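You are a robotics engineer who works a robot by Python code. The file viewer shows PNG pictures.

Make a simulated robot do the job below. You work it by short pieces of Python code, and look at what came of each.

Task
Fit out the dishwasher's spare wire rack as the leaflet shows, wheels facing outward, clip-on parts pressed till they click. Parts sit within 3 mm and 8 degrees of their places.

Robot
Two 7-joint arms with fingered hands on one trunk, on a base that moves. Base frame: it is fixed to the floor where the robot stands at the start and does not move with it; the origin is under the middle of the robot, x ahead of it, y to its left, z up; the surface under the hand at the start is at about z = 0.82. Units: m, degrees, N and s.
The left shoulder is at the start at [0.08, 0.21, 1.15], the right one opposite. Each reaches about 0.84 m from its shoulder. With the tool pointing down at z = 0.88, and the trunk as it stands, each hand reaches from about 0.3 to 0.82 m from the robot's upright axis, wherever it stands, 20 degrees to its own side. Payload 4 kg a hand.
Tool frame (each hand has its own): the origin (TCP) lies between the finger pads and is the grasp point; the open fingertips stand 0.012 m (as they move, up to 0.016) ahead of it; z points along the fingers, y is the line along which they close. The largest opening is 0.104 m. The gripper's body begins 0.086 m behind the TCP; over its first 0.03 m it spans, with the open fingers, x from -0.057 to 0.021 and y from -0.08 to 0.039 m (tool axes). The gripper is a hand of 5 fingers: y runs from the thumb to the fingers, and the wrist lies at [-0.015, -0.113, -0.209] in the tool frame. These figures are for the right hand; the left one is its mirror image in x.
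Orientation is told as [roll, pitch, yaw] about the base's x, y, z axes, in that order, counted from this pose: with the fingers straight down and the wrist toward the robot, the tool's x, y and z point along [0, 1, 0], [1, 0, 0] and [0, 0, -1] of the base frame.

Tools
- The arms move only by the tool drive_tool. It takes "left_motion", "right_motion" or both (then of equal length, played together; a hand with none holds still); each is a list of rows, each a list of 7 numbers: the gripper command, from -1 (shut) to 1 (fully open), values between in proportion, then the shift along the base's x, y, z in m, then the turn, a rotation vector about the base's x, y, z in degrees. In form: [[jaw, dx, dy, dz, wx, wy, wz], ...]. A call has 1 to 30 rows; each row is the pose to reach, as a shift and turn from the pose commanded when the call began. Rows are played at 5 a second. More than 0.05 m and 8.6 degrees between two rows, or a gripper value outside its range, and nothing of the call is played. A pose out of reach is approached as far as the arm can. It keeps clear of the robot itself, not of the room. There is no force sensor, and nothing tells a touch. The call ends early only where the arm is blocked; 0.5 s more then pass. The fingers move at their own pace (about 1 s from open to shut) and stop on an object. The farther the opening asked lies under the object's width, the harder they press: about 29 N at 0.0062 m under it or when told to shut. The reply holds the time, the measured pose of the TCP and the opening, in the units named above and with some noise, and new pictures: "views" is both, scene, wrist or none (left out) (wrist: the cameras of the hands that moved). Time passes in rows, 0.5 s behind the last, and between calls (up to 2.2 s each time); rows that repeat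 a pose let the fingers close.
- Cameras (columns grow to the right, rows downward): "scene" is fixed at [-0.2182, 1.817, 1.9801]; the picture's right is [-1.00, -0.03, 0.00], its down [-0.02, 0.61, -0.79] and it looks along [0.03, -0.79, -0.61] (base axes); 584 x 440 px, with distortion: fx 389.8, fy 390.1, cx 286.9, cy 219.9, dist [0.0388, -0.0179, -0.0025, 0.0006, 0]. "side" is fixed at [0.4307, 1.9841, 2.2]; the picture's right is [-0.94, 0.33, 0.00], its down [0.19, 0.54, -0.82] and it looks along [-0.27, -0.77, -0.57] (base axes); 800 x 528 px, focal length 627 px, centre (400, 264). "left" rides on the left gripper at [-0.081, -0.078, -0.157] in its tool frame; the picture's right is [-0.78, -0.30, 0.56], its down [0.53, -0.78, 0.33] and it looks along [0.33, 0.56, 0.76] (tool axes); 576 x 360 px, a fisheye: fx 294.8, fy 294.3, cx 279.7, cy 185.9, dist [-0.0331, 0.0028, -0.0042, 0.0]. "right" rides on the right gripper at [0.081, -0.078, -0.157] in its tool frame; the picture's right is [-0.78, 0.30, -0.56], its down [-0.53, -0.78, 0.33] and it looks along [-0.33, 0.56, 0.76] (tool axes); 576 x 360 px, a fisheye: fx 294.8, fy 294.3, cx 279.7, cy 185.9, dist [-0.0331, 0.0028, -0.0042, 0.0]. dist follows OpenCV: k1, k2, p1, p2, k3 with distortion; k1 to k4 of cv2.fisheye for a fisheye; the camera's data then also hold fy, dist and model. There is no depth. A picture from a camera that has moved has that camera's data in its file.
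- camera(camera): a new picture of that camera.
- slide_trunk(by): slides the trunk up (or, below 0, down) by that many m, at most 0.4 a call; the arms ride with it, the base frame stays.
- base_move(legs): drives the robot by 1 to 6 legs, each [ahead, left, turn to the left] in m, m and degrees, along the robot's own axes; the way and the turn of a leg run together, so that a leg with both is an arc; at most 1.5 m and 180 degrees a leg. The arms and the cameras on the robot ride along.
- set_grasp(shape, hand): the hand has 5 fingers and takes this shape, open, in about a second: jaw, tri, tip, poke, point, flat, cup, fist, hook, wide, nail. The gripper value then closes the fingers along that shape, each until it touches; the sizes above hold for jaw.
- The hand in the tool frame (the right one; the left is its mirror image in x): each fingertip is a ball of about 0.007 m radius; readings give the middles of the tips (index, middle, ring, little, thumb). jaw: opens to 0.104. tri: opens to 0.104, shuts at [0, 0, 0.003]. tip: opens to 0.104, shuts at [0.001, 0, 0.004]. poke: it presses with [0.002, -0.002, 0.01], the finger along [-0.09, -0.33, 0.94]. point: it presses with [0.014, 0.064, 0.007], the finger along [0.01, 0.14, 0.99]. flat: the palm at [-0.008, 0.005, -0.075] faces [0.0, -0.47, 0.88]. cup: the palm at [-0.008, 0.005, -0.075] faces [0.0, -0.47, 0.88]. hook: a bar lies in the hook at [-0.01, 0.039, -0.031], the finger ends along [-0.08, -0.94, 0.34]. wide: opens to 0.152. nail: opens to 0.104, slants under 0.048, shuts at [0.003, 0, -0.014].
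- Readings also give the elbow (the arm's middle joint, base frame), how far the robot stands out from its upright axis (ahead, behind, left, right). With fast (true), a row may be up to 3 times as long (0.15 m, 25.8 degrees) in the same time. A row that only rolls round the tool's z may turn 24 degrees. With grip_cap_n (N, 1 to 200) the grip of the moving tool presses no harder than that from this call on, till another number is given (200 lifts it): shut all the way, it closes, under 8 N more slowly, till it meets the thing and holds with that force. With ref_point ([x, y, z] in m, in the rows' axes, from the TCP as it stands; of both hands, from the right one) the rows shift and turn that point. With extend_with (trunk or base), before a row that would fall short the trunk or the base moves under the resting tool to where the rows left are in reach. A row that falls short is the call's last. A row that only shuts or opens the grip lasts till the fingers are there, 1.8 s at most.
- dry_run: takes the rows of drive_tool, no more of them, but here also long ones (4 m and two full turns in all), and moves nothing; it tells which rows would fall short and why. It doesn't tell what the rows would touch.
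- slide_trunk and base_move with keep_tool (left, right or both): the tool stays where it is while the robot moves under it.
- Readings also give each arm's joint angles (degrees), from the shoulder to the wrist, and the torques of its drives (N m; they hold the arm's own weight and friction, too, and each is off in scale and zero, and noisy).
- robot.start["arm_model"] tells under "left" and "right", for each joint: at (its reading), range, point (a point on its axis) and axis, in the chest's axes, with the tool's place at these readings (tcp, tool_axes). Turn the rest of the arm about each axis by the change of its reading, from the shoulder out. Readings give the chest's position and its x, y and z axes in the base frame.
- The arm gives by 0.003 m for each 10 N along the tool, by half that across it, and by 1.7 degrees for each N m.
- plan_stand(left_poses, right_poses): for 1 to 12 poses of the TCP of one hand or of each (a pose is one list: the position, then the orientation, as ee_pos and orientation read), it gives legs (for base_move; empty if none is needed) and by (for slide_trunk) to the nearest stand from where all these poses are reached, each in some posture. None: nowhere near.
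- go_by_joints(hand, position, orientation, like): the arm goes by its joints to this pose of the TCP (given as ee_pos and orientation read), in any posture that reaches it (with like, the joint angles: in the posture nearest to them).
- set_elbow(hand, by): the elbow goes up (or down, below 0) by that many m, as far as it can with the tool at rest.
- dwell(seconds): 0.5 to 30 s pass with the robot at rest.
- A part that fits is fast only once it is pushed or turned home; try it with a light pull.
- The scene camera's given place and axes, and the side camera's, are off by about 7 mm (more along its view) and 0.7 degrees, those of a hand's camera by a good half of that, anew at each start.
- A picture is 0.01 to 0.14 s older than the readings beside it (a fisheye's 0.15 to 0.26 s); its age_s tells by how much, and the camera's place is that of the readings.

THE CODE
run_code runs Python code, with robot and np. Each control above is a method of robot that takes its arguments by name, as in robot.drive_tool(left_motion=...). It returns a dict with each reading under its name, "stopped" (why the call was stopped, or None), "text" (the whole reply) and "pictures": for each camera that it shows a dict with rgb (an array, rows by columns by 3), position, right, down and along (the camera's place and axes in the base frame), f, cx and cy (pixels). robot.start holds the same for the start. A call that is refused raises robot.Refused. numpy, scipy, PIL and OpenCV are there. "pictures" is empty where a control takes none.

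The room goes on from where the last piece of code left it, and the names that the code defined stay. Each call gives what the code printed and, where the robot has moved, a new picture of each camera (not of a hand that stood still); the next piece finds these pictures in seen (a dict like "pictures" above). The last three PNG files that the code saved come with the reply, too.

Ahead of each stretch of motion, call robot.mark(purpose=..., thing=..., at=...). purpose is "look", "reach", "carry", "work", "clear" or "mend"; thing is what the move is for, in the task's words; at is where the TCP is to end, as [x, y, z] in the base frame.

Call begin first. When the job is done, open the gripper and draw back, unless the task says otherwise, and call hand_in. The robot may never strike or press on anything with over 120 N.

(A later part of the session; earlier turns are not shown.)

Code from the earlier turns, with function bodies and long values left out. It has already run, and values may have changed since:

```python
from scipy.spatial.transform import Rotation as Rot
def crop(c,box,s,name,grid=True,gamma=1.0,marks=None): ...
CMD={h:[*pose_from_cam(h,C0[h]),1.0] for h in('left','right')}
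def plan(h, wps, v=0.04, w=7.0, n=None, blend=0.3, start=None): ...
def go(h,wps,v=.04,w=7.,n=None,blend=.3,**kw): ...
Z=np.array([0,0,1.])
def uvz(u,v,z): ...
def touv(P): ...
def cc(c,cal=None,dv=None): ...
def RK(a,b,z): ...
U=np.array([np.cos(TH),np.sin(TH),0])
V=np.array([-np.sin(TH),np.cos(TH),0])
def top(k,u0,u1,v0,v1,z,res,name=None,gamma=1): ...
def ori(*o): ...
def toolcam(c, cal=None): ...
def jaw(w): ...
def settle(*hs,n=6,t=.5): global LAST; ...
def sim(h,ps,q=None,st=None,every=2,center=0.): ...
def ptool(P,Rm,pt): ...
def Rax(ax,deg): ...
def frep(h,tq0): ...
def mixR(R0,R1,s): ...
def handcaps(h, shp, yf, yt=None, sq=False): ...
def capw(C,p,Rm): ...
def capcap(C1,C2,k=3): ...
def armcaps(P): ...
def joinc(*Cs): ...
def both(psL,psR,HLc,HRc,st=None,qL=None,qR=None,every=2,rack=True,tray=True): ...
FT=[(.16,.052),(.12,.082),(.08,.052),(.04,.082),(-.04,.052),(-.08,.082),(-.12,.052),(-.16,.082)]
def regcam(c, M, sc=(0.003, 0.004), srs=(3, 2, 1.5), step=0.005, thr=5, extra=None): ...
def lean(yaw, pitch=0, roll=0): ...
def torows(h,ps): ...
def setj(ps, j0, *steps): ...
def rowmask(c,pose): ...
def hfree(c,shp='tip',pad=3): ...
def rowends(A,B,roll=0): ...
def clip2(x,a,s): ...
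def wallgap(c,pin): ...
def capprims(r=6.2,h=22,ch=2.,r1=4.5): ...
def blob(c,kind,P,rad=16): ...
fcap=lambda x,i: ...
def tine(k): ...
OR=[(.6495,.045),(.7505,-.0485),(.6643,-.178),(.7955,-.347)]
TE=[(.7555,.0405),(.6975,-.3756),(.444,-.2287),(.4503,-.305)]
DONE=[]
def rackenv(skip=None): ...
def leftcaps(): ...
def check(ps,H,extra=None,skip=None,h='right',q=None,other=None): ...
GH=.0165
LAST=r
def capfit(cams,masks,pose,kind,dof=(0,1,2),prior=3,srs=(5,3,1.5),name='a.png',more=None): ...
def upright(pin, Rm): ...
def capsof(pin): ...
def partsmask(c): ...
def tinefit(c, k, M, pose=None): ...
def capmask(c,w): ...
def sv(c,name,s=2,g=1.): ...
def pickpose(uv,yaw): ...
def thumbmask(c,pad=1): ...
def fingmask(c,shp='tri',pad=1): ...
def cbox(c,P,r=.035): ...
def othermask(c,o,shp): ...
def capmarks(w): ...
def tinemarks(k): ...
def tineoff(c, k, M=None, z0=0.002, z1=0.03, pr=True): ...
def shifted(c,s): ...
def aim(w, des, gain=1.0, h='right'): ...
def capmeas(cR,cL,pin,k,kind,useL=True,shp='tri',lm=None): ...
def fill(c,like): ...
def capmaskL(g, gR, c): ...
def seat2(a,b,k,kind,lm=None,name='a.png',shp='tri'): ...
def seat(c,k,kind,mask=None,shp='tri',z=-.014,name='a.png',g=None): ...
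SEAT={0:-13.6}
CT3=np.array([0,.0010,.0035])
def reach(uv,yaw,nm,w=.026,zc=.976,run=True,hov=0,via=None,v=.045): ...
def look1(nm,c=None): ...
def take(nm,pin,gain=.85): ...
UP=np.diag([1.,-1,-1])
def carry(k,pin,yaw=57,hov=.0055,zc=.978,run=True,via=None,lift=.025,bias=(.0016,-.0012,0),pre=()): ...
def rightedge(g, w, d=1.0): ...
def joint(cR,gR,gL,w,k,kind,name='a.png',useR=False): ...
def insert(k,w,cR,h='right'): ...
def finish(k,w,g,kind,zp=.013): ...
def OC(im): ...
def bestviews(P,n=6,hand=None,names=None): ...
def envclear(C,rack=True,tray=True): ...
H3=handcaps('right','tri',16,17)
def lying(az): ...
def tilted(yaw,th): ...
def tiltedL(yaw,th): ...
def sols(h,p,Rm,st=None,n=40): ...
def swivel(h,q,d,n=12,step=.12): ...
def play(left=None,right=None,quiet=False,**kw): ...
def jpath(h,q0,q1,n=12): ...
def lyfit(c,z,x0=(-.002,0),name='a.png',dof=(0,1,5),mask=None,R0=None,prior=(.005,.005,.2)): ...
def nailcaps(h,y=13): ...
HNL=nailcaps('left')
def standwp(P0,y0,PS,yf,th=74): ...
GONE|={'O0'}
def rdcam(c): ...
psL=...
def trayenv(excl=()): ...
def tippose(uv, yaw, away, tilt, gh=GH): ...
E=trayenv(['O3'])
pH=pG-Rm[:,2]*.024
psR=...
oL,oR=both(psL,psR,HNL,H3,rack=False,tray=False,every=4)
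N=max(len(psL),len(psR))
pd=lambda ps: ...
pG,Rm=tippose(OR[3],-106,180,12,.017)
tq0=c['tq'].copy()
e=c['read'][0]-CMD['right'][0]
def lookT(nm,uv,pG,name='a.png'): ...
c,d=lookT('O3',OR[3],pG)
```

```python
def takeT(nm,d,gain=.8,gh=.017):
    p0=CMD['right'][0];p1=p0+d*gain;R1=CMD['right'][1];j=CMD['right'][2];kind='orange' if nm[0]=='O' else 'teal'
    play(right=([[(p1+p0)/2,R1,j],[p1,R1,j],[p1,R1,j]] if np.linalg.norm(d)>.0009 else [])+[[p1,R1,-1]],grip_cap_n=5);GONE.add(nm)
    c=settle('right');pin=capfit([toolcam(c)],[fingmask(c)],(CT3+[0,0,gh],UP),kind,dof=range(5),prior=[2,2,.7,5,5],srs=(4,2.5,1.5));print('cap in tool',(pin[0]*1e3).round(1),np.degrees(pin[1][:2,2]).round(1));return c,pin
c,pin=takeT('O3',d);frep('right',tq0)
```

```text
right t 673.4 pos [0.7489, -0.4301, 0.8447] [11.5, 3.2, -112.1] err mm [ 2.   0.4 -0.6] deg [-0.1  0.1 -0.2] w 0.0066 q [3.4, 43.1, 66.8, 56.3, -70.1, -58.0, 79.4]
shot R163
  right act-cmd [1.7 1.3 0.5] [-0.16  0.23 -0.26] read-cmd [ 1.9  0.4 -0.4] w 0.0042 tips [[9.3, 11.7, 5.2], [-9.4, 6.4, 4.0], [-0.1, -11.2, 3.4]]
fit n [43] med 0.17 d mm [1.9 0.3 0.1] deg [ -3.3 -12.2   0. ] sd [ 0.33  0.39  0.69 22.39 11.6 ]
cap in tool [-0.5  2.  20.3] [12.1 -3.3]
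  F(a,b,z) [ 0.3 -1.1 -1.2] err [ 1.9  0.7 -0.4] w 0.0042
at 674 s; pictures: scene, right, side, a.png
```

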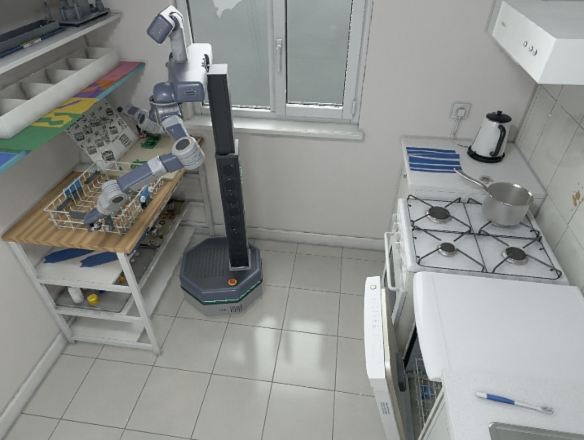

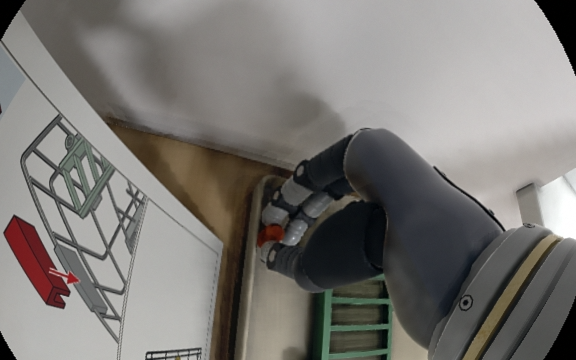

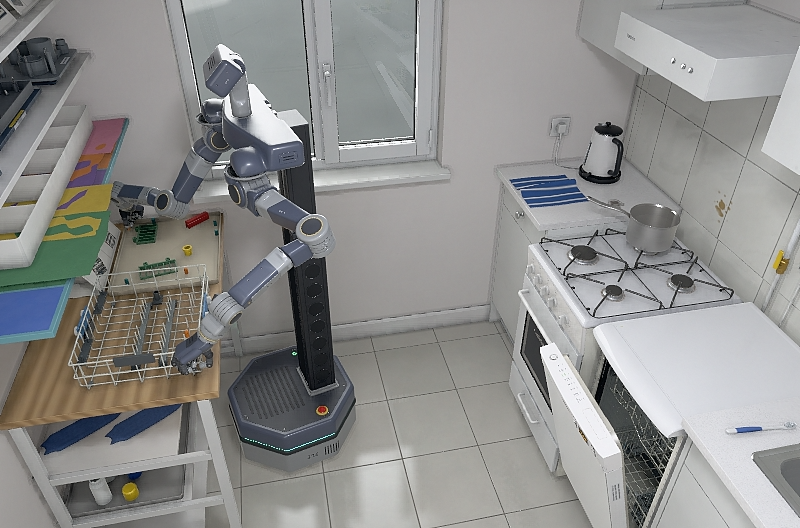

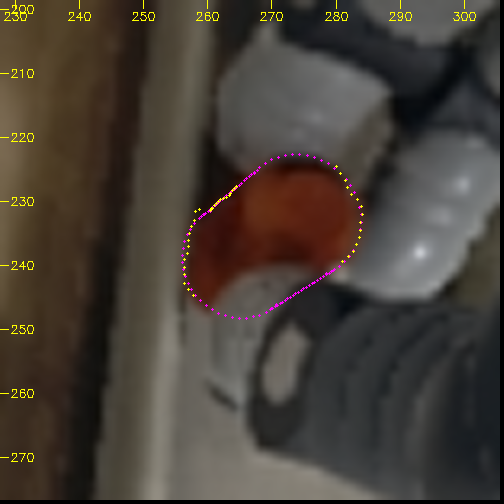

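```python
robot.mark(purpose='carry',thing='orange cap',at=RK(*tine(4)).tolist())
go('right',[(CMD['right'][0]+Z*.024-U*.008,None,None)],v=.009)
c=settle('right');pin=capfit([toolcam(c)],[fingmask(c)],pin,'orange',dof=range(5),prior=[2,2,.7,5,5],srs=(4,2.5,1.5));print('cap in tool',(pin[0]*1e3).round(1),np.degrees(pin[1][:2,2]).round(1))
crop(c,[230,185,330,285],8,'b.png',gamma=.6)
for k in(4,6):
    E=rackenv(k);t=tine(k)
    for yaw in(40,45,50,55,60,65):
        Rm=upright(pin,lean(yaw));p=RK(t[0],t[1],t[2]-.012)-Rm@pin[0];print(k,yaw,capcap(capw(handcaps('right','tri',16,17),p,Rm),E,2))
```

```text
right t 675.2 pos [0.7392, -0.43, 0.8687] [11.5, 3.2, -112.1] err mm [ 0.3 -0.4 -0.6] deg [-0.1  0.1 -0.2] w 0.0039 q [0.7, 43.5, 68.7, 62.7, -68.4, -60.2, 74.5]
shot R164
  right act-cmd [ 1.2 -0.9  0.6] [-0.12  0.14 -0.29] read-cmd [ 0.4 -0.3 -0.7] w 0.0039 tips [[9.3, 11.7, 5.2], [-9.4, 6.4, 4.0], [-0.1, -11.2, 3.4]]
fit n [47] med 0.06 d mm [ 0.2 -0.7  0.1] deg [1.4 0.4 0. ] sd [ 0.33  0.4   0.69 19.17  8.75]
cap in tool [-0.2  1.  20.4] [11.7 -2. ]
4 40 [('th1', 'ftine', 9.5), ('thIP', 'ftine', 10.3)]
4 45 [('th1', 'ftine', 6.8), ('thIP', 'ftine', 7.9)]
4 50 [('th1', 'ftine', 4.2), ('thIP', 'ftine', 5.6)]
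4 55 [('th1', 'ftine', 1.8), ('thIP', 'ftine', 3.5)]
4 60 [('th1', 'ftine', -0.3), ('thIP', 'ftine', 1.6)]
4 65 [('th1', 'ftine', -1.9), ('thIP', 'ftine', 0.2)]
6 40 [('th1', 'ftine', 9.6), ('thIP', 'ftine', 10.4)]
6 45 [('th1', 'ftine', 6.9), ('thIP', 'ftine', 8.0)]
6 50 [('th1', 'ftine', 4.3), ('thIP', 'ftine', 5.7)]
6 55 [('th1', 'ftine', 1.9), ('thIP', 'ftine', 3.6)]
6 60 [('th1', 'ftine', -0.2), ('thIP', 'ftine', 1.7)]
6 65 [('th1', 'ftine', -1.8), ('thIP', 'ftine', 0.3)]
at 676 s; pictures: scene, right, side, a.png, b.png
```

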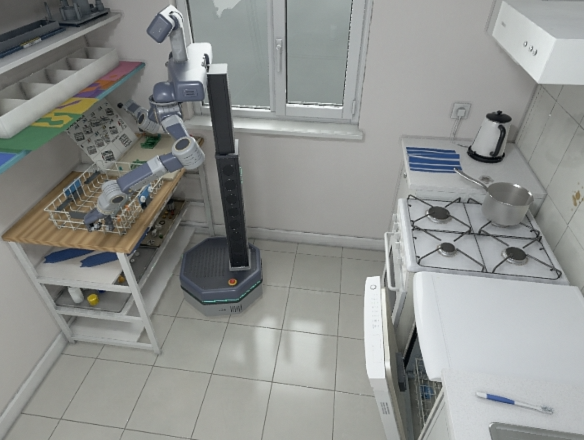

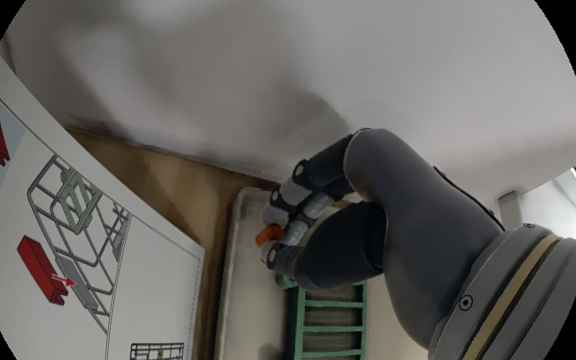

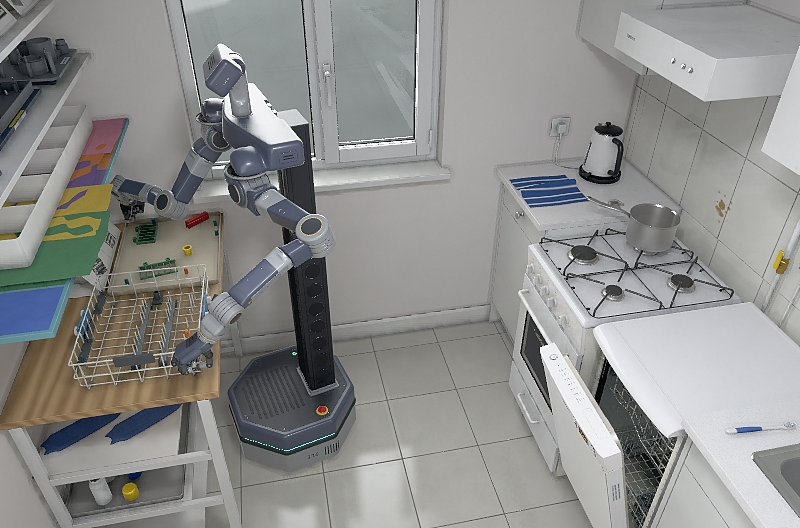

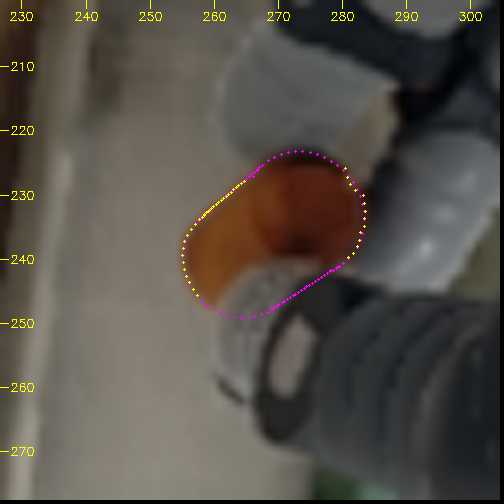

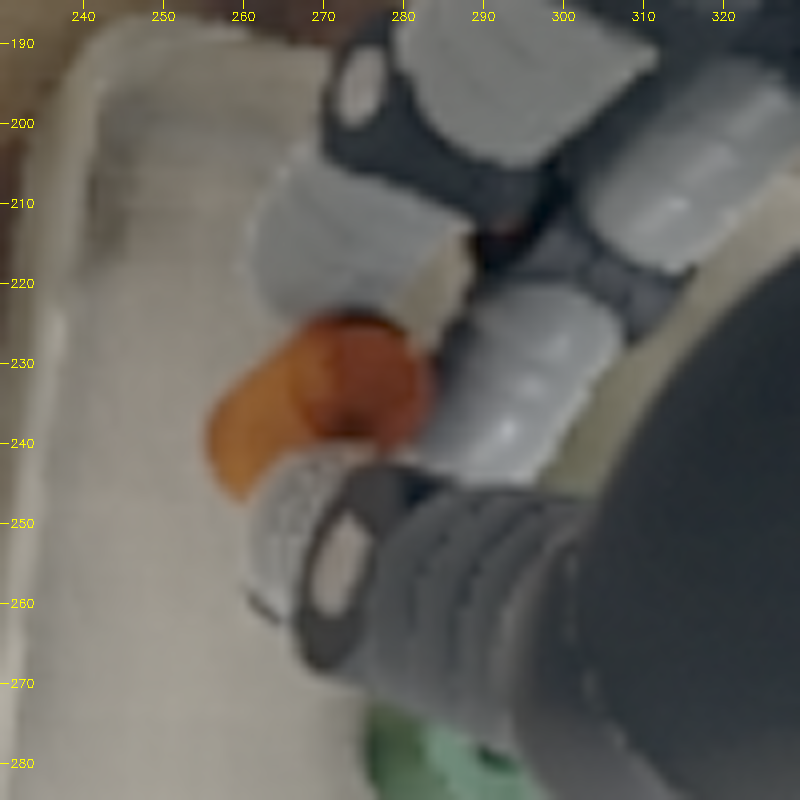

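```python
def leftcaps(): q,P,_,_=sim('left',[CMD['left']],every=0)[0];return joinc(armcaps(P),capw(handcaps('left','tip',25),*CMD['left'][:2]))
def okrun(**m):
    N=max(len(v) for v in m.values());ix=np.unique(np.round(np.linspace(0,N-1,min(N,30))).astype(int))
    d=robot.dry_run(**{h+'_motion':torows(h,[v[min(i,len(v)-1)] for i in ix]) for h,v in m.items()})
    if not d['text'].startswith('every'): print(d['text'][:500]);return False
    return True
def carry(k,pin,Rm,hov=.0055,zc=.978,run=True,via=None,lift=.025,bias=(.0016,0,0),pre=(),f=.8):
    p=CMD['right'][0];pT=RK(*(tine(k)+[0,0,hov]+bias))-Rm@pin[0];pv=uvz(min(touv(p)[0],.64),.04,zc-.004) if via is None else via
    ps=plan('right',([(p+Z*lift,None,None,.014)] if lift else [])+list(pre)+[(pv,Rm if pre else mixR(CMD['right'][1],Rm,f),None,.04),(pT*[1,1,0]+Z*zc,Rm,None),(pT,None,None,.018)],v=.042,w=7.5,blend=.3)
    H=handcaps('right','tri',9,11);check(ps,H,capsof(pin),skip=k);E=trayenv();print('tray',min((capcap(capw(joinc(H,capsof(pin)),x[0],x[1]),E,1)[0] for x in ps),key=lambda x:x[2]))
    if okrun(right=ps) and run:
        robot.mark(purpose='carry',thing=('orange' if FT[k][1]<.06 else 'teal')+' cap',at=(pT-Z*(hov+.012)).tolist());play(right=ps);return True
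Rm=upright(pin,lean(41));R0=CMD['right'][1]
if carry(4,pin,Rm,lift=0,pre=[(uvz(.75,-.31,.905),mixR(R0,Rm,.08),None,.025),(uvz(.67,-.13,.945),mixR(R0,Rm,.55),None)]):
    cR,cL=settle('right','left');w,pin1,gR,gL=capmeas(cR,cL,pin,4,OC,useL=False)
```

```text
34 rows; rack ('th1', 'ftine', 13.5) other ('cam', 'upper', 169.0) env (51, 'table') margin 25 err 0 q [-53.   6.  -1.  99.  -7. -68.  31.]
tray ('cap', 'sleeve', 19.3)
right t 684.1 pos [0.5516, 0.2505, 0.9071] [11.9, 2.0, 33.0] err mm [ 0.1  0.6 -0.4] deg [0.1 0.1 0. ] w 0.0041 q [-55.8, 5.5, 2.3, 98.9, -7.1, -68.1, 31.4]
shot R165
  right act-cmd [ 1.1  1.5 -0.5] [-0.05 -0.01 -0.04] read-cmd [-0.1  0.5 -0.3] w 0.0041 tips [[8.8, 12.3, 4.1], [-9.2, 5.0, 3.9], [-1.2, -10.4, 2.9]]
shot L136
  left act-cmd [ 1.8 -0.1 -1.6] [ 0.13 -0.26 -0.21] read-cmd [ 1.3 -1.7 -0.9] w 0.0231 tips [[-1.6, 19.5, -13.8], [8.5, -3.9, -46.8], [-1.6, -19.3, -15.5]]
fitrack n 352 med 0.16 uvz [0.6475 0.3476 0.8294] yaw -8.07 []
reg R165 620 shift(a,b,z) [-0.9 -0.8 -1.1] [ 0.15 -0.03 -0.1 ]
fit n [51] med 0.08 d mm [-0.4  0.1 -0.1] deg [0.6 1.7 0. ] sd [ 0.24  0.28  0.5  13.22  8.27]
  right alone [1.62 0.89 3.86] tilt [ 1.5 -1. ] in tool [-0.3  1.  20.4]
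fitrack n 251 med 0.11 uvz [0.6473 0.3487 0.8289] yaw -8.28 []
reg L136 435 shift(a,b,z) [-1.1 -2.1 -0.4] [-0.03 -0.04  0.06]
at 685 s; pictures: scene, right, side, c.png, a.png
```

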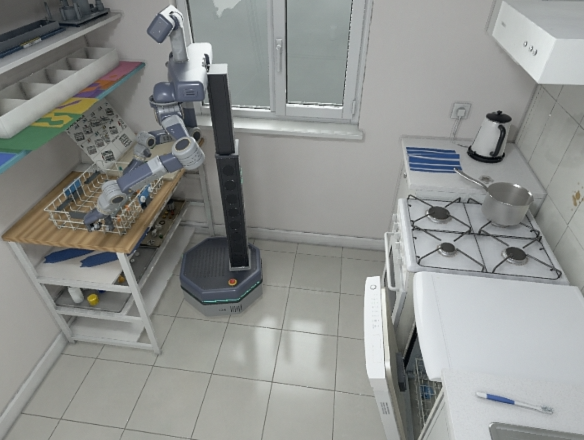

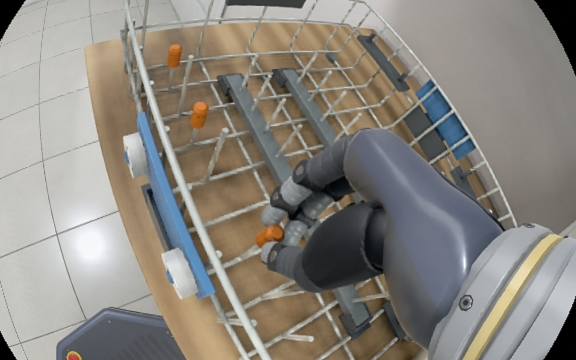

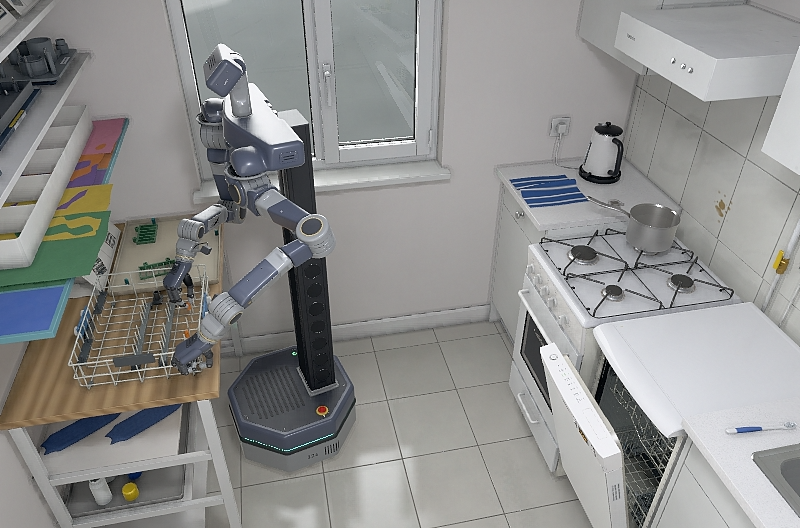

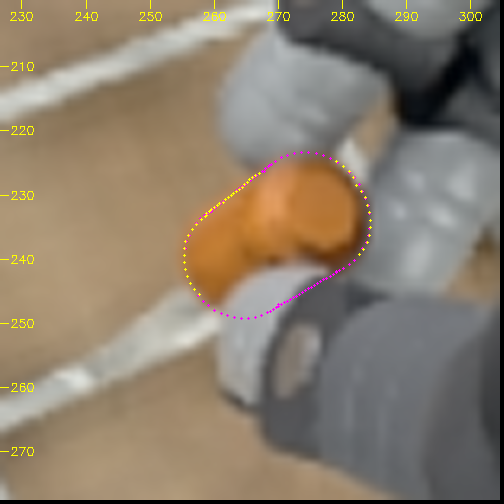

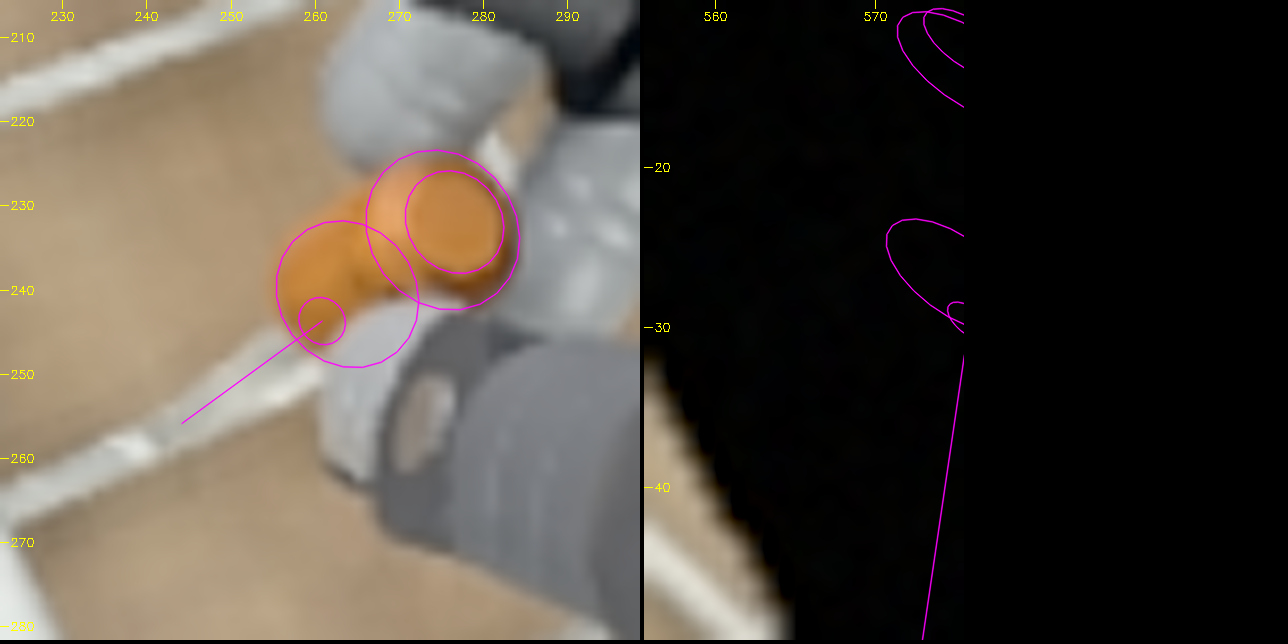

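```python
def insert(k,w,cR,pin1,kind,h='right'):
    t=RK(*tine(k));tq0=cR['tq'];e=w[0]-t
    if np.hypot(*e[:2])>.0009:
        go(h,[(CMD[h][0]+(t+Z*.0022-w[0])*[.85,.85,1],None,None)],n=2,quiet=True);c=settle(h);w,pin1,g,_=capmeas(c,None,pin1,k,kind);e=w[0]-t
        if np.hypot(*e[:2])>.0017: print('still off');return None,(w,c,pin1)
    p1=CMD[h][0]-e*[.7,.7,0];go(h,[(p1-Z*max(e[2]-.0015,.0005),None,None),(p1-Z*(e[2]+.005),None,None)],n=4,quiet=True);F=frep(h,tq0)
    c=settle(h);w,pin2,g,_=capmeas(c,None,pin1,k,kind);g['tq']=tq0;e=w[0]-t
    ok=F[2]<2.2 and e[2]<-.003 and np.hypot(*e[:2])<.0017 and np.linalg.norm(pin2[0]-pin1[0])<.0016;print('on the tine',ok);return ok,(w,g,pin2)
ok,(wq,gq,pq)=insert(4,w,cR,pin1,OC)
```

```text
shot R166
  right act-cmd [0.8 2.1 0.5] [ 0.06 -0.02  0.01] read-cmd [ 0.2  0.8 -1.3] w 0.0041 tips [[8.8, 12.3, 4.1], [-9.2, 5.0, 3.9], [-1.2, -10.4, 2.9]]
fitrack n 348 med 0.15 uvz [0.6478 0.348  0.8306] yaw -8.09 []
reg R166 598 shift(a,b,z) [-1.4 -1.  -1.6] [ 0.01  0.06 -0.12]
fit n [50] med 0.09 d mm [-0.   0.1 -0. ] deg [0.4 0.2 0. ] sd [ 0.24  0.28  0.49 14.99  8.32]
  right alone [-0.64  0.47  2.83] tilt [ 2.  -0.8] in tool [-0.2  1.  20.4]
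  F(a,b,z) [-0.5 -0.9  0.9] err [ 0.1 -1.1 -0.3] w 0.0041
shot R167
  right act-cmd [-0.7 -0.7  0.7] [ 0.05 -0.09 -0.12] read-cmd [-0.2 -1.1 -0.2] w 0.0041 tips [[8.8, 12.3, 4.1], [-9.2, 5.0, 3.9], [0.9, -10.9, 2.8]]
fitrack n 336 med 0.17 uvz [0.6462 0.346  0.8307] yaw -8.20 []
reg R167 580 shift(a,b,z) [ 0.2  0.7 -1.5] [ 0.03  0.1  -0.  ]
fit n [53] med 0.10 d mm [ 0.4 -0.1  0. ] deg [-0.1  1.2  0. ] sd [ 0.24  0.27  0.49 13.3   8.59]
  right alone [-0.18 -0.74 -4.71] tilt [ 2.6 -1.8] in tool [ 0.4  0.9 20.5]
on the tine True
at 687 s; pictures: scene, right, side, c.png, a.png
```

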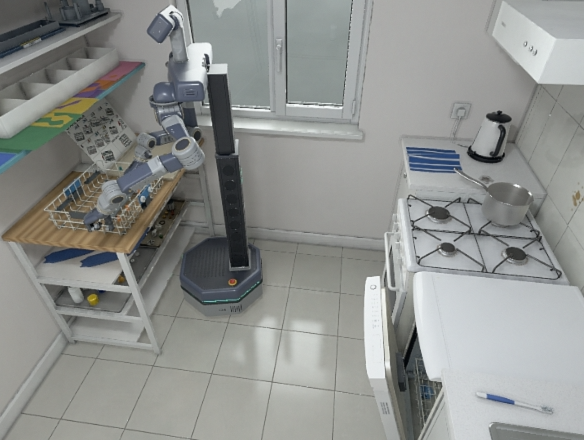

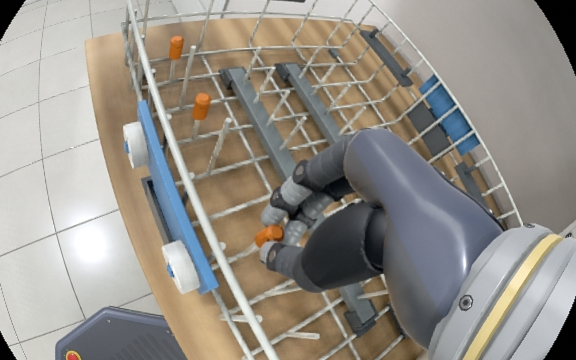

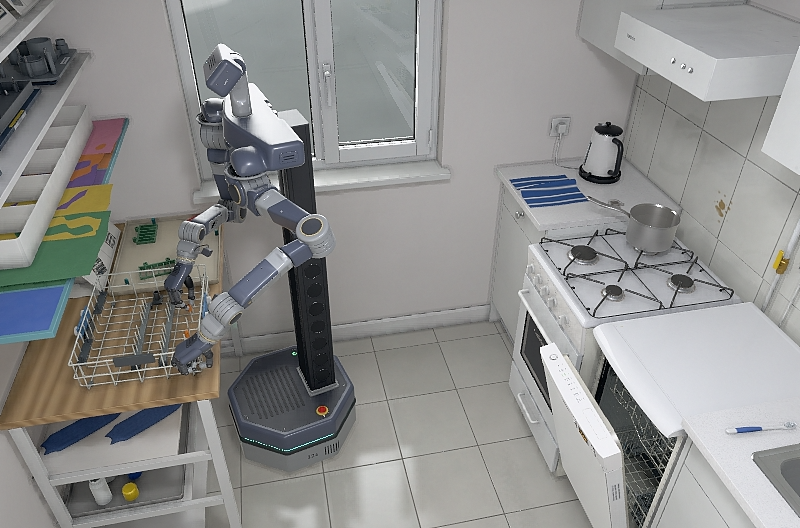

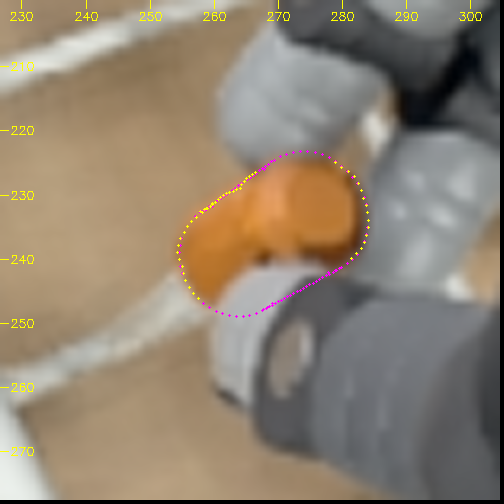

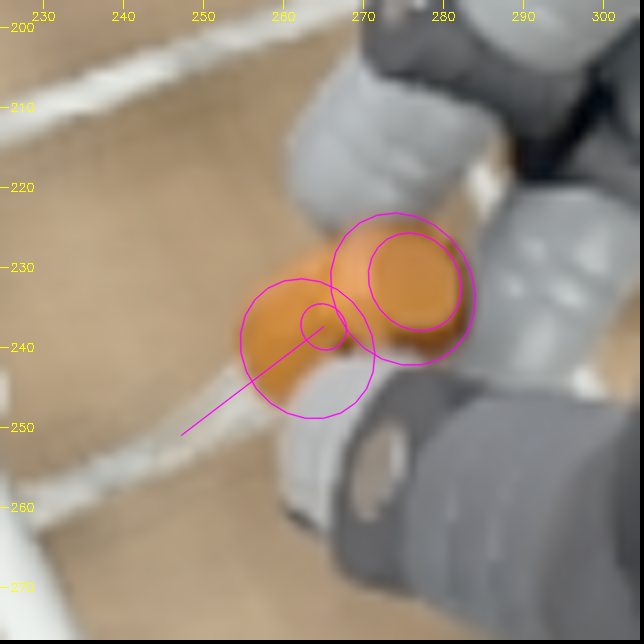

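```python
def finish(k,w,g,kind,Rp=None,zp=.012,wn=.026):
    h='right';t=RK(*tine(k));Rm=CMD[h][1];Rp=Rm if Rp is None else Rp;off=CMD[h][0]-g['pose'][0];tq0=g['tq'];mid=w[0]+w[1][:,2]*.008;nm='orange cap' if FT[k][1]<.06 else 'teal cap'
    p1=CMD[h][0]+(t-mid)*[1,1,0]*.8+Z*(t[2]-.011-w[0][2]);pP=t-Rp@np.array([-.001,-.0012,0])+off*[1,1,0]
    ps=plan(h,[(p1,None,None)],n=3);play(right=ps,quiet=True);frep(h,tq0);ps=[[p1,Rm,jaw(.019)]]*2
    up=plan(h,[(p1+Z*.013,mixR(Rm,Rp,.2),None),(pP+Z*.028,Rp,None)],n=4,start=ps[-1]);check(ps+up,handcaps(h,'tri',16,17),skip=k);play(right=ps+up,quiet=True,grip_cap_n=20)
    robot.mark(purpose='work',thing=nm,at=(pP+Z*.02).tolist())
    a=[pP+Z*.0275,Rp,-1];ps=[a,a]+plan(h,[(pP+Z*zp,None,None)],n=5,start=a);check(ps,handcaps(h,'tri',5,5),skip=k)
    play(right=ps,quiet=True);F=frep(h,tq0)
    robot.mark(purpose='clear',thing=nm,at=(pP+Z*.04).tolist());play(right=setj(plan(h,[(pP+Z*.04,None,None)],n=4),-1,(2,jaw(wn))),quiet=True,grip_cap_n=200)
    DONE.append(k);c=settle(h);g=regcam(c,hfree(c,'tri')[1]|partsmask(cc(c)));s=seat(c,k,kind,g=g);SEAT[k]=round(float((s[0]-t)[2]*1e3),2);return c,g
c,g=finish(4,wq,gq,OC,lean(50))
for k in(0,2): seat(c,k,OC,g=g,name='b.png')
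```

```text
F(a,b,z) [-0.4 -0.9  0.3] err [0.6 0.4 0.8] w 0.0041
6 rows; rack ('th1', 'ftine', 8.7) other ('fore', 'upper', 203.3) env (78, 'table') margin 43 err 0 q [-50.   8.  -9.  97. -14. -72.  25.]
7 rows; rack ('th2', 'top', 8.5) other ('fore', 'upper', 203.8) env (83, 'table') margin 43 err 0 q [-49.   7. -11.  95. -14. -69.  26.]
  F(a,b,z) [-3.5 -3.4 16.5] err [0.4 2.5 7.8] w 0.0
shot R168
  right act-cmd [ 1.1  1.5 -1.8] [-0.02 -0.01  0.01] read-cmd [-1.3  0.2 -1.6] w 0.025 tips [[8.5, 19.4, 4.5], [-9.1, 19.8, 4.1], [-0.2, -21.4, 3.4]]
fitrack n 274 med 0.17 uvz [0.6486 0.3479 0.8292] yaw -8.21 []
reg R168 472 shift(a,b,z) [-2.1 -1.  -0.3] [-0.09 -0.04 -0.02]
  seat R168 4 [  0.01  -0.13 -13.78] 89
  seat R168 0 [  0.24  -0.13 -14.18] 120
  seat R168 2 [  0.07  -0.06 -13.85] 115
at 695 s; pictures: scene, right, side, a.png, b.png
```

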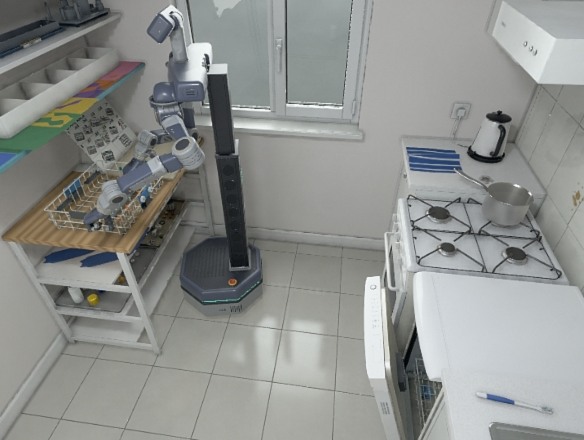

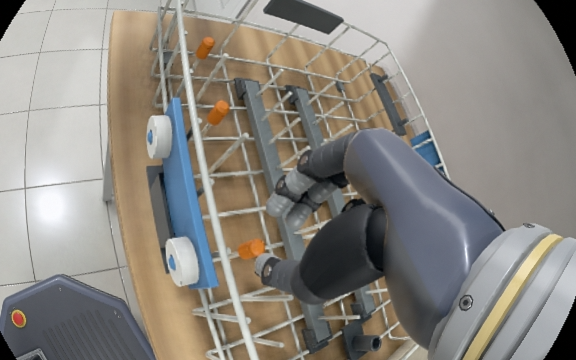

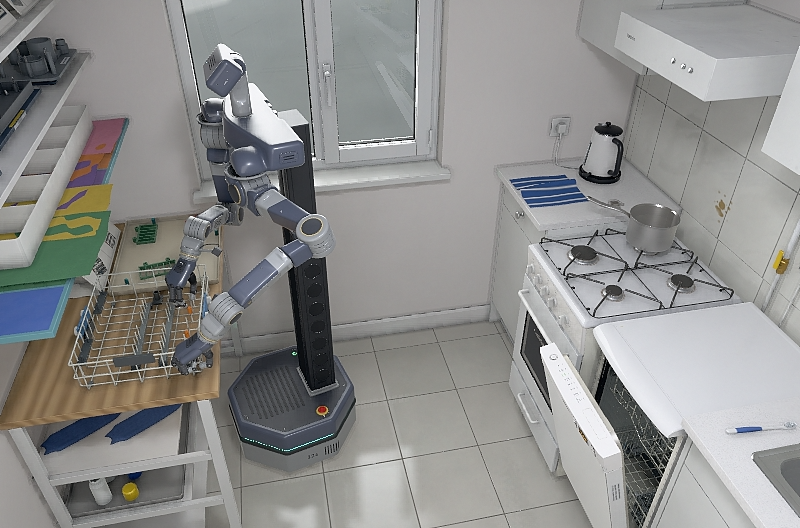

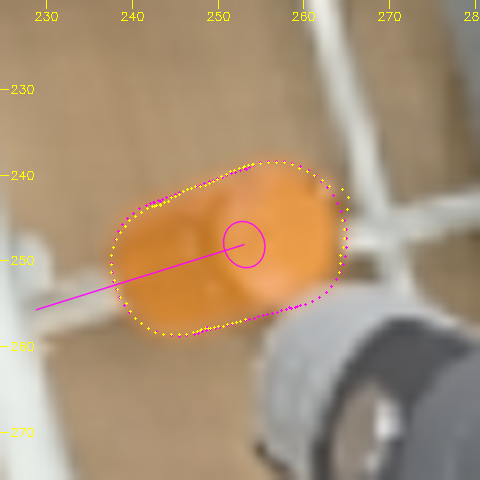

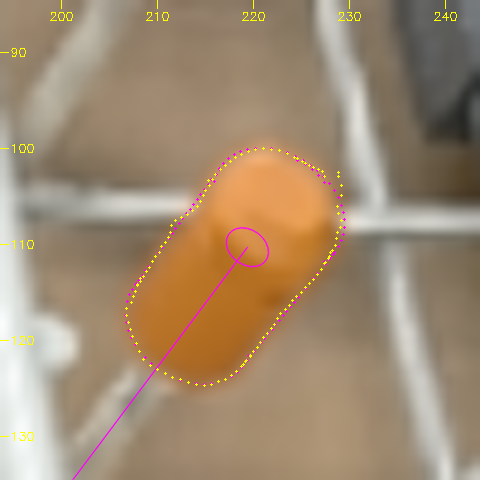

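```python
def reach(uv,yaw,nm,w=.026,zc=.974,via=None,v=.045,f=.5):
    pG,Rm=pickpose(uv,yaw);p=CMD['right'][0];R0=CMD['right'][1];pv=uvz(min(uv[0],.64),.075,zc-.003) if via is None else via
    ps=plan('right',[(p*[1,1,0]+Z*max(zc,p[2]+.002),None,None,.025),(pv,mixR(R0,Rm,f),None),(pG+Z*.05,Rm,None),(pG,None,None,.014)],v=v,w=7.5,blend=.35)
    ps=setj(ps,CMD['right'][2],(3,jaw(w)));H=handcaps('right','tri',w*500+7,w*500+8)
    o=check(ps,H,skip=None);E=trayenv([nm]);print('tray',min((capcap(capw(H,x[0],x[1]),E,1)[0] for x in ps),key=lambda x:x[2]))
    if okrun(right=ps):
        robot.mark(purpose='reach',thing=('orange' if nm[0]=='O' else 'teal')+' cap',at=pG.tolist());play(right=ps,grip_cap_n=200);return look1(nm)
c,pin=reach(OR[0],44,'O0')
```

```text
16 rows; rack ('thIP', 'top', 19.8) other ('cam', 'upper', 158.7) env (33, 'table') margin 14 err 0 q [-21. -35.  16. 114.  30. -48. -36.]
tray ('ix1', 'wall', 50.3)
right t 698.6 pos [0.5475, -0.0439, 0.8425] [0.1, 0.0, 38.0] err mm [ 0.1  0.4 -1.5] deg [0.1 0.1 0.2] w 0.0251 q [-38.5, -38.9, 22.8, 113.8, 27.7, -42.2, -21.6]
shot R169
  right act-cmd [ 0.3  0.8 -0.7] [ 0.07 -0.07  0.18] read-cmd [ 0.4  0.6 -1. ] w 0.0251 tips [[8.5, 19.4, 4.5], [-9.1, 19.8, 4.1], [-0.2, -21.4, 3.4]]
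fit n [108] med 0.15 d mm [0.3 2.5 0. ] deg [0. 0. 0.] sd [0.06 0.06]
cap in tool [ 0.3  3.5 19. ]
at 699 s; pictures: scene, right, side, a.png
```

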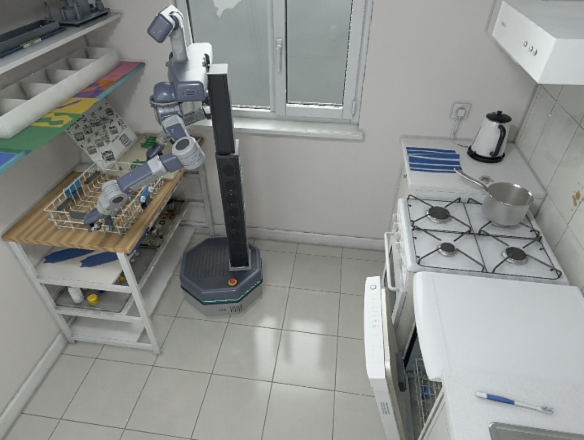

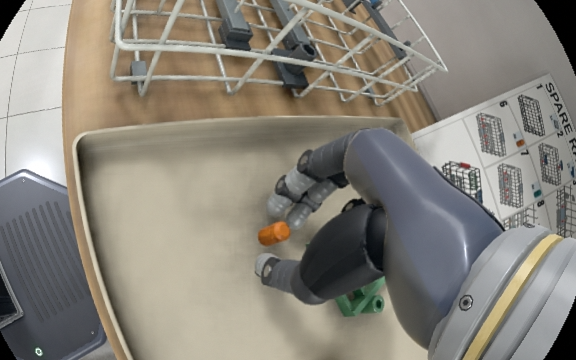

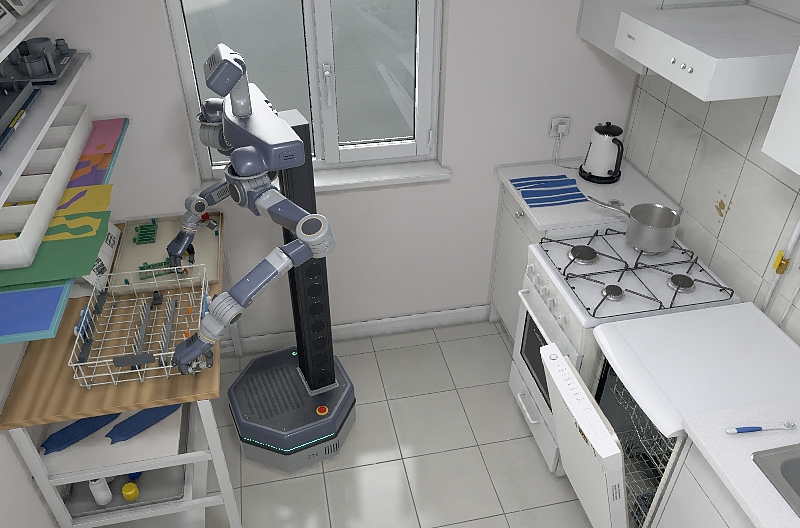

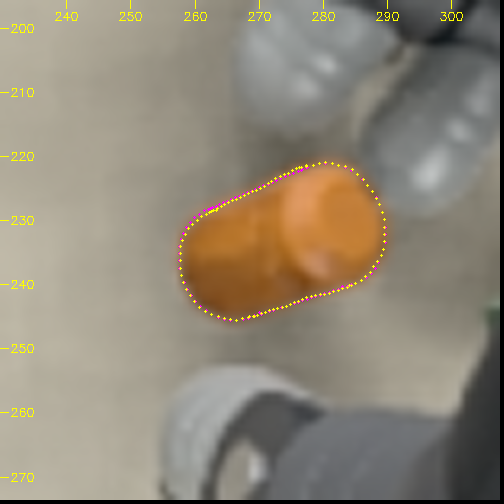

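```python
c,pin=take('O0',pin)
if .002<c['w']<.008 and np.abs(np.degrees(pin[1][:2,2])).max()<7:
    if carry(6,pin,lean(51),via=uvz(.53,.075,.972),bias=(.001,0,0)):
        cR=settle('right');w,pin1,gR,_=capmeas(cR,None,pin,6,OC)
```

```text
right t 701.2 pos [0.548, -0.0423, 0.8432] [0.1, 0.0, 38.0] err mm [-0.9  0.5 -1.6] deg [0.1 0.1 0.2] w 0.0046 q [-38.4, -38.5, 22.7, 114.0, 27.3, -42.6, -21.3]
shot R170
  right act-cmd [ 0.7 -0.4 -1.4] [-0.02 -0.03  0.1 ] read-cmd [-0.9  0.5 -1.6] w 0.0031 tips [[8.8, 10.5, 5.3], [-8.1, 7.7, 3.4], [0.7, -11.4, 3.0]]
fit n [47] med 0.11 d mm [0.  0.2 0. ] deg [ 2.8 -0.1  0. ] sd [ 0.21  0.23  0.4  14.15 10.78]
cap in tool [ 0.   0.7 19.2] [0.1 2.8]
15 rows; rack ('ix1', 'ftine', 10.9) other ('cam', 'upper', 182.7) env (27, 'table') margin 12 err 0 q [-38.  -7. -13. 111. -11. -68.  15.]
tray ('ix1', 'wall', 54.8)
right t 705.2 pos [0.5385, 0.1736, 0.9048] [0.2, 0.0, 42.7] err mm [ 1.3 -0.4 -1.8] deg [ 0.1  0.1 -0.1] w 0.0036 q [-48.9, -7.3, -3.3, 110.8, -10.3, -67.7, 16.5]
shot R171
  right act-cmd [ 1.3  0.4 -2.8] [ 0.17  0.04 -0.15] read-cmd [ 1.2 -0.6 -1.6] w 0.0042 tips [[9.1, 9.2, 4.3], [-8.1, 7.7, 3.4], [0.7, -11.4, 3.0]]
fitrack n 304 med 0.15 uvz [0.6465 0.3479 0.8294] yaw -8.07 []
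reg R171 509 shift(a,b,z) [-0.5 -0.8 -0.2] [-0.04  0.09 -0.15]
fit n [47] med 0.12 d mm [-0.1  0.1 -0. ] deg [ 1.9 -1.2  0. ] sd [ 0.26  0.27  0.49 14.51 12.03]
  right alone [ 1.74 -0.51  2.54] tilt [2.2 4.4] in tool [-0.3  0.4 19.2]
at 706 s; pictures: scene, right, side, c.png, a.png
```

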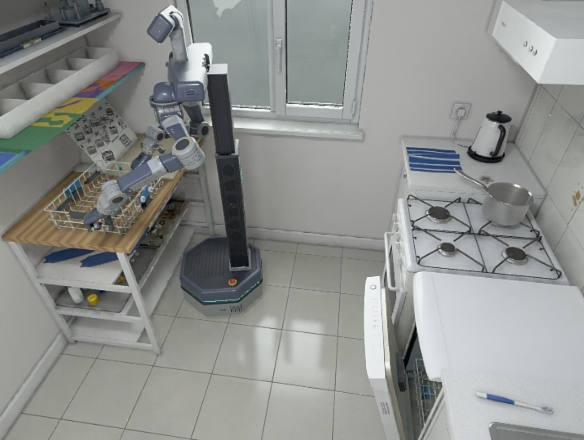

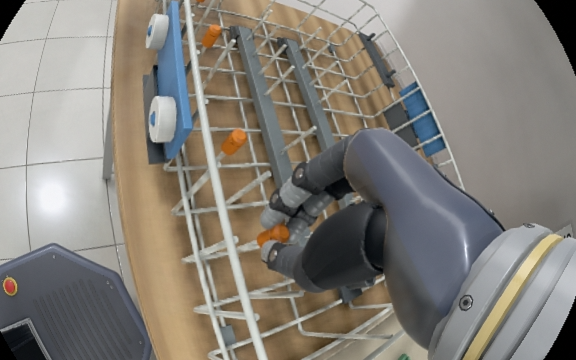

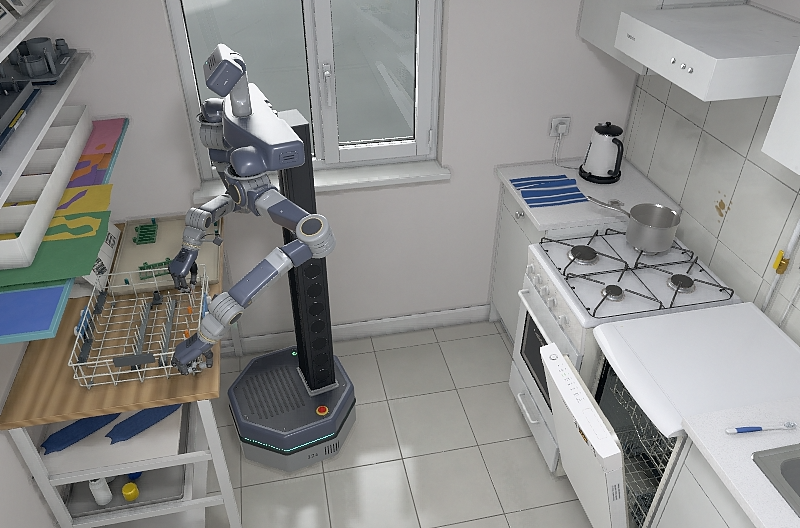

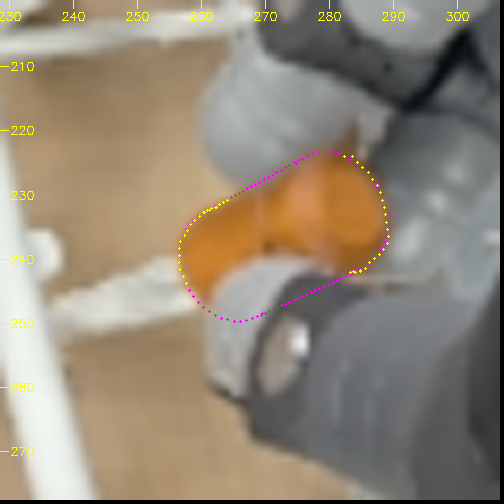

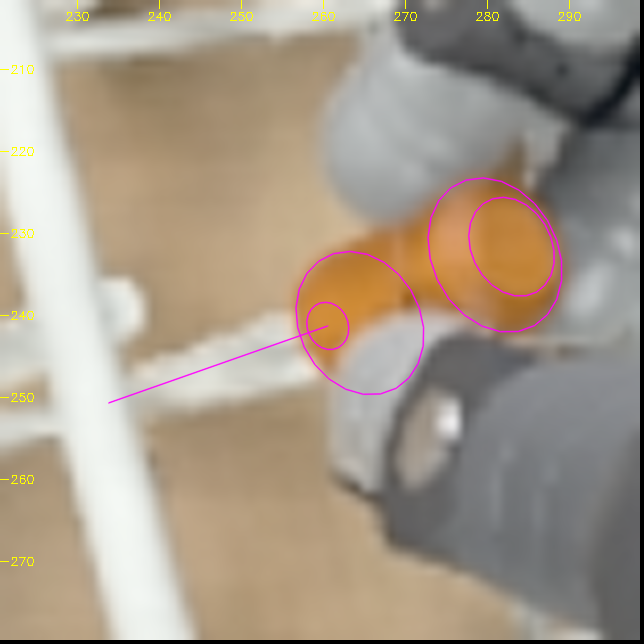

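```python
ok,(wq,gq,pq)=insert(6,w,cR,pin1,OC)
if ok:
    c,g=finish(6,wq,gq,OC)
    for k in(4,2): seat(c,k,OC,g=g,name='b.png')
```

```text
shot R172
  right act-cmd [ 1.7  0.5 -1. ] [ 0.17  0.09 -0.17] read-cmd [ 0.9 -0.1 -0.3] w 0.0042 tips [[9.1, 9.2, 4.3], [-8.1, 7.7, 3.4], [0.7, -11.4, 3.0]]
fitrack n 296 med 0.15 uvz [0.6471 0.3475 0.8296] yaw -8.10 []
reg R172 509 shift(a,b,z) [-0.9 -0.4 -0.5] [-0.05  0.03 -0.12]
fit n [46] med 0.12 d mm [ 0. -0.  0.] deg [-0.  -0.1  0. ] sd [ 0.26  0.27  0.48 14.51 11.94]
  right alone [0.33 0.37 3.67] tilt [2.1 4.4] in tool [-0.3  0.4 19.2]
  F(a,b,z) [ 1.2  0.5 -1. ] err [ 0.2 -0.1 -0.1] w 0.0045
shot R173
  right act-cmd [0.2 1.3 0.5] [ 0.13  0.07 -0.17] read-cmd [ 0.1 -0.2 -0. ] w 0.0044 tips [[9.1, 9.2, 4.3], [-8.1, 7.7, 3.4], [-1.2, -10.8, 3.2]]
fitrack n 255 med 0.14 uvz [0.6472 0.3481 0.8302] yaw -8.09 []
reg R173 466 shift(a,b,z) [-1.  -1.  -1.1] [-0.04  0.02 -0.13]
fit n [46] med 0.07 d mm [-0.4  0.2 -0. ] deg [-1.4 -4.1  0. ] sd [ 0.26  0.27  0.49 14.1  10.01]
  right alone [-0.46 -0.37 -4.04] tilt [-2.  6.] in tool [-1.6  0.8 19.2]
on the tine True
  F(a,b,z) [-0.  -0.   0.1] err [ 0.5 -0.7  0.2] w 0.0047
6 rows; rack ('ix1', 'ftine', 5.8) other ('cam', 'upper', 224.5) env (79, 'table') margin 36 err 0 q [-43.  -6.  -8. 111. -10. -69.  15.]
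7 rows; rack ('ix1', 'ftine', 7.0) other ('cam', 'upper', 224.8) env (83, 'table') margin 36 err 0 q [-43.  -7.  -9. 109. -10. -66.  16.]
  F(a,b,z) [ 0.1 -1.1 15.8] err [0.7 1.7 8.9] w 0.0
shot R174
  right act-cmd [0.8 0.2 0.8] [ 0.12  0.16 -0.23] read-cmd [-0.3  0.1  0.1] w 0.0265 tips [[8.0, 19.8, 4.0], [-8.2, 19.6, 2.8], [0.0, -20.9, 3.0]]
fitrack n 344 med 0.17 uvz [0.6479 0.3475 0.8294] yaw -8.18 []
reg R174 590 shift(a,b,z) [-1.4 -0.7 -0.9] [ 0.01 -0.05 -0.03]
  seat R174 6 [ -0.     0.01 -13.73] 100
  seat R174 4 [  0.01  -0.01 -13.34] 110
  seat R174 2 [  0.33  -0.17 -13.93] 111
at 716 s; pictures: scene, right, side, c.png, a.png, b.png
```

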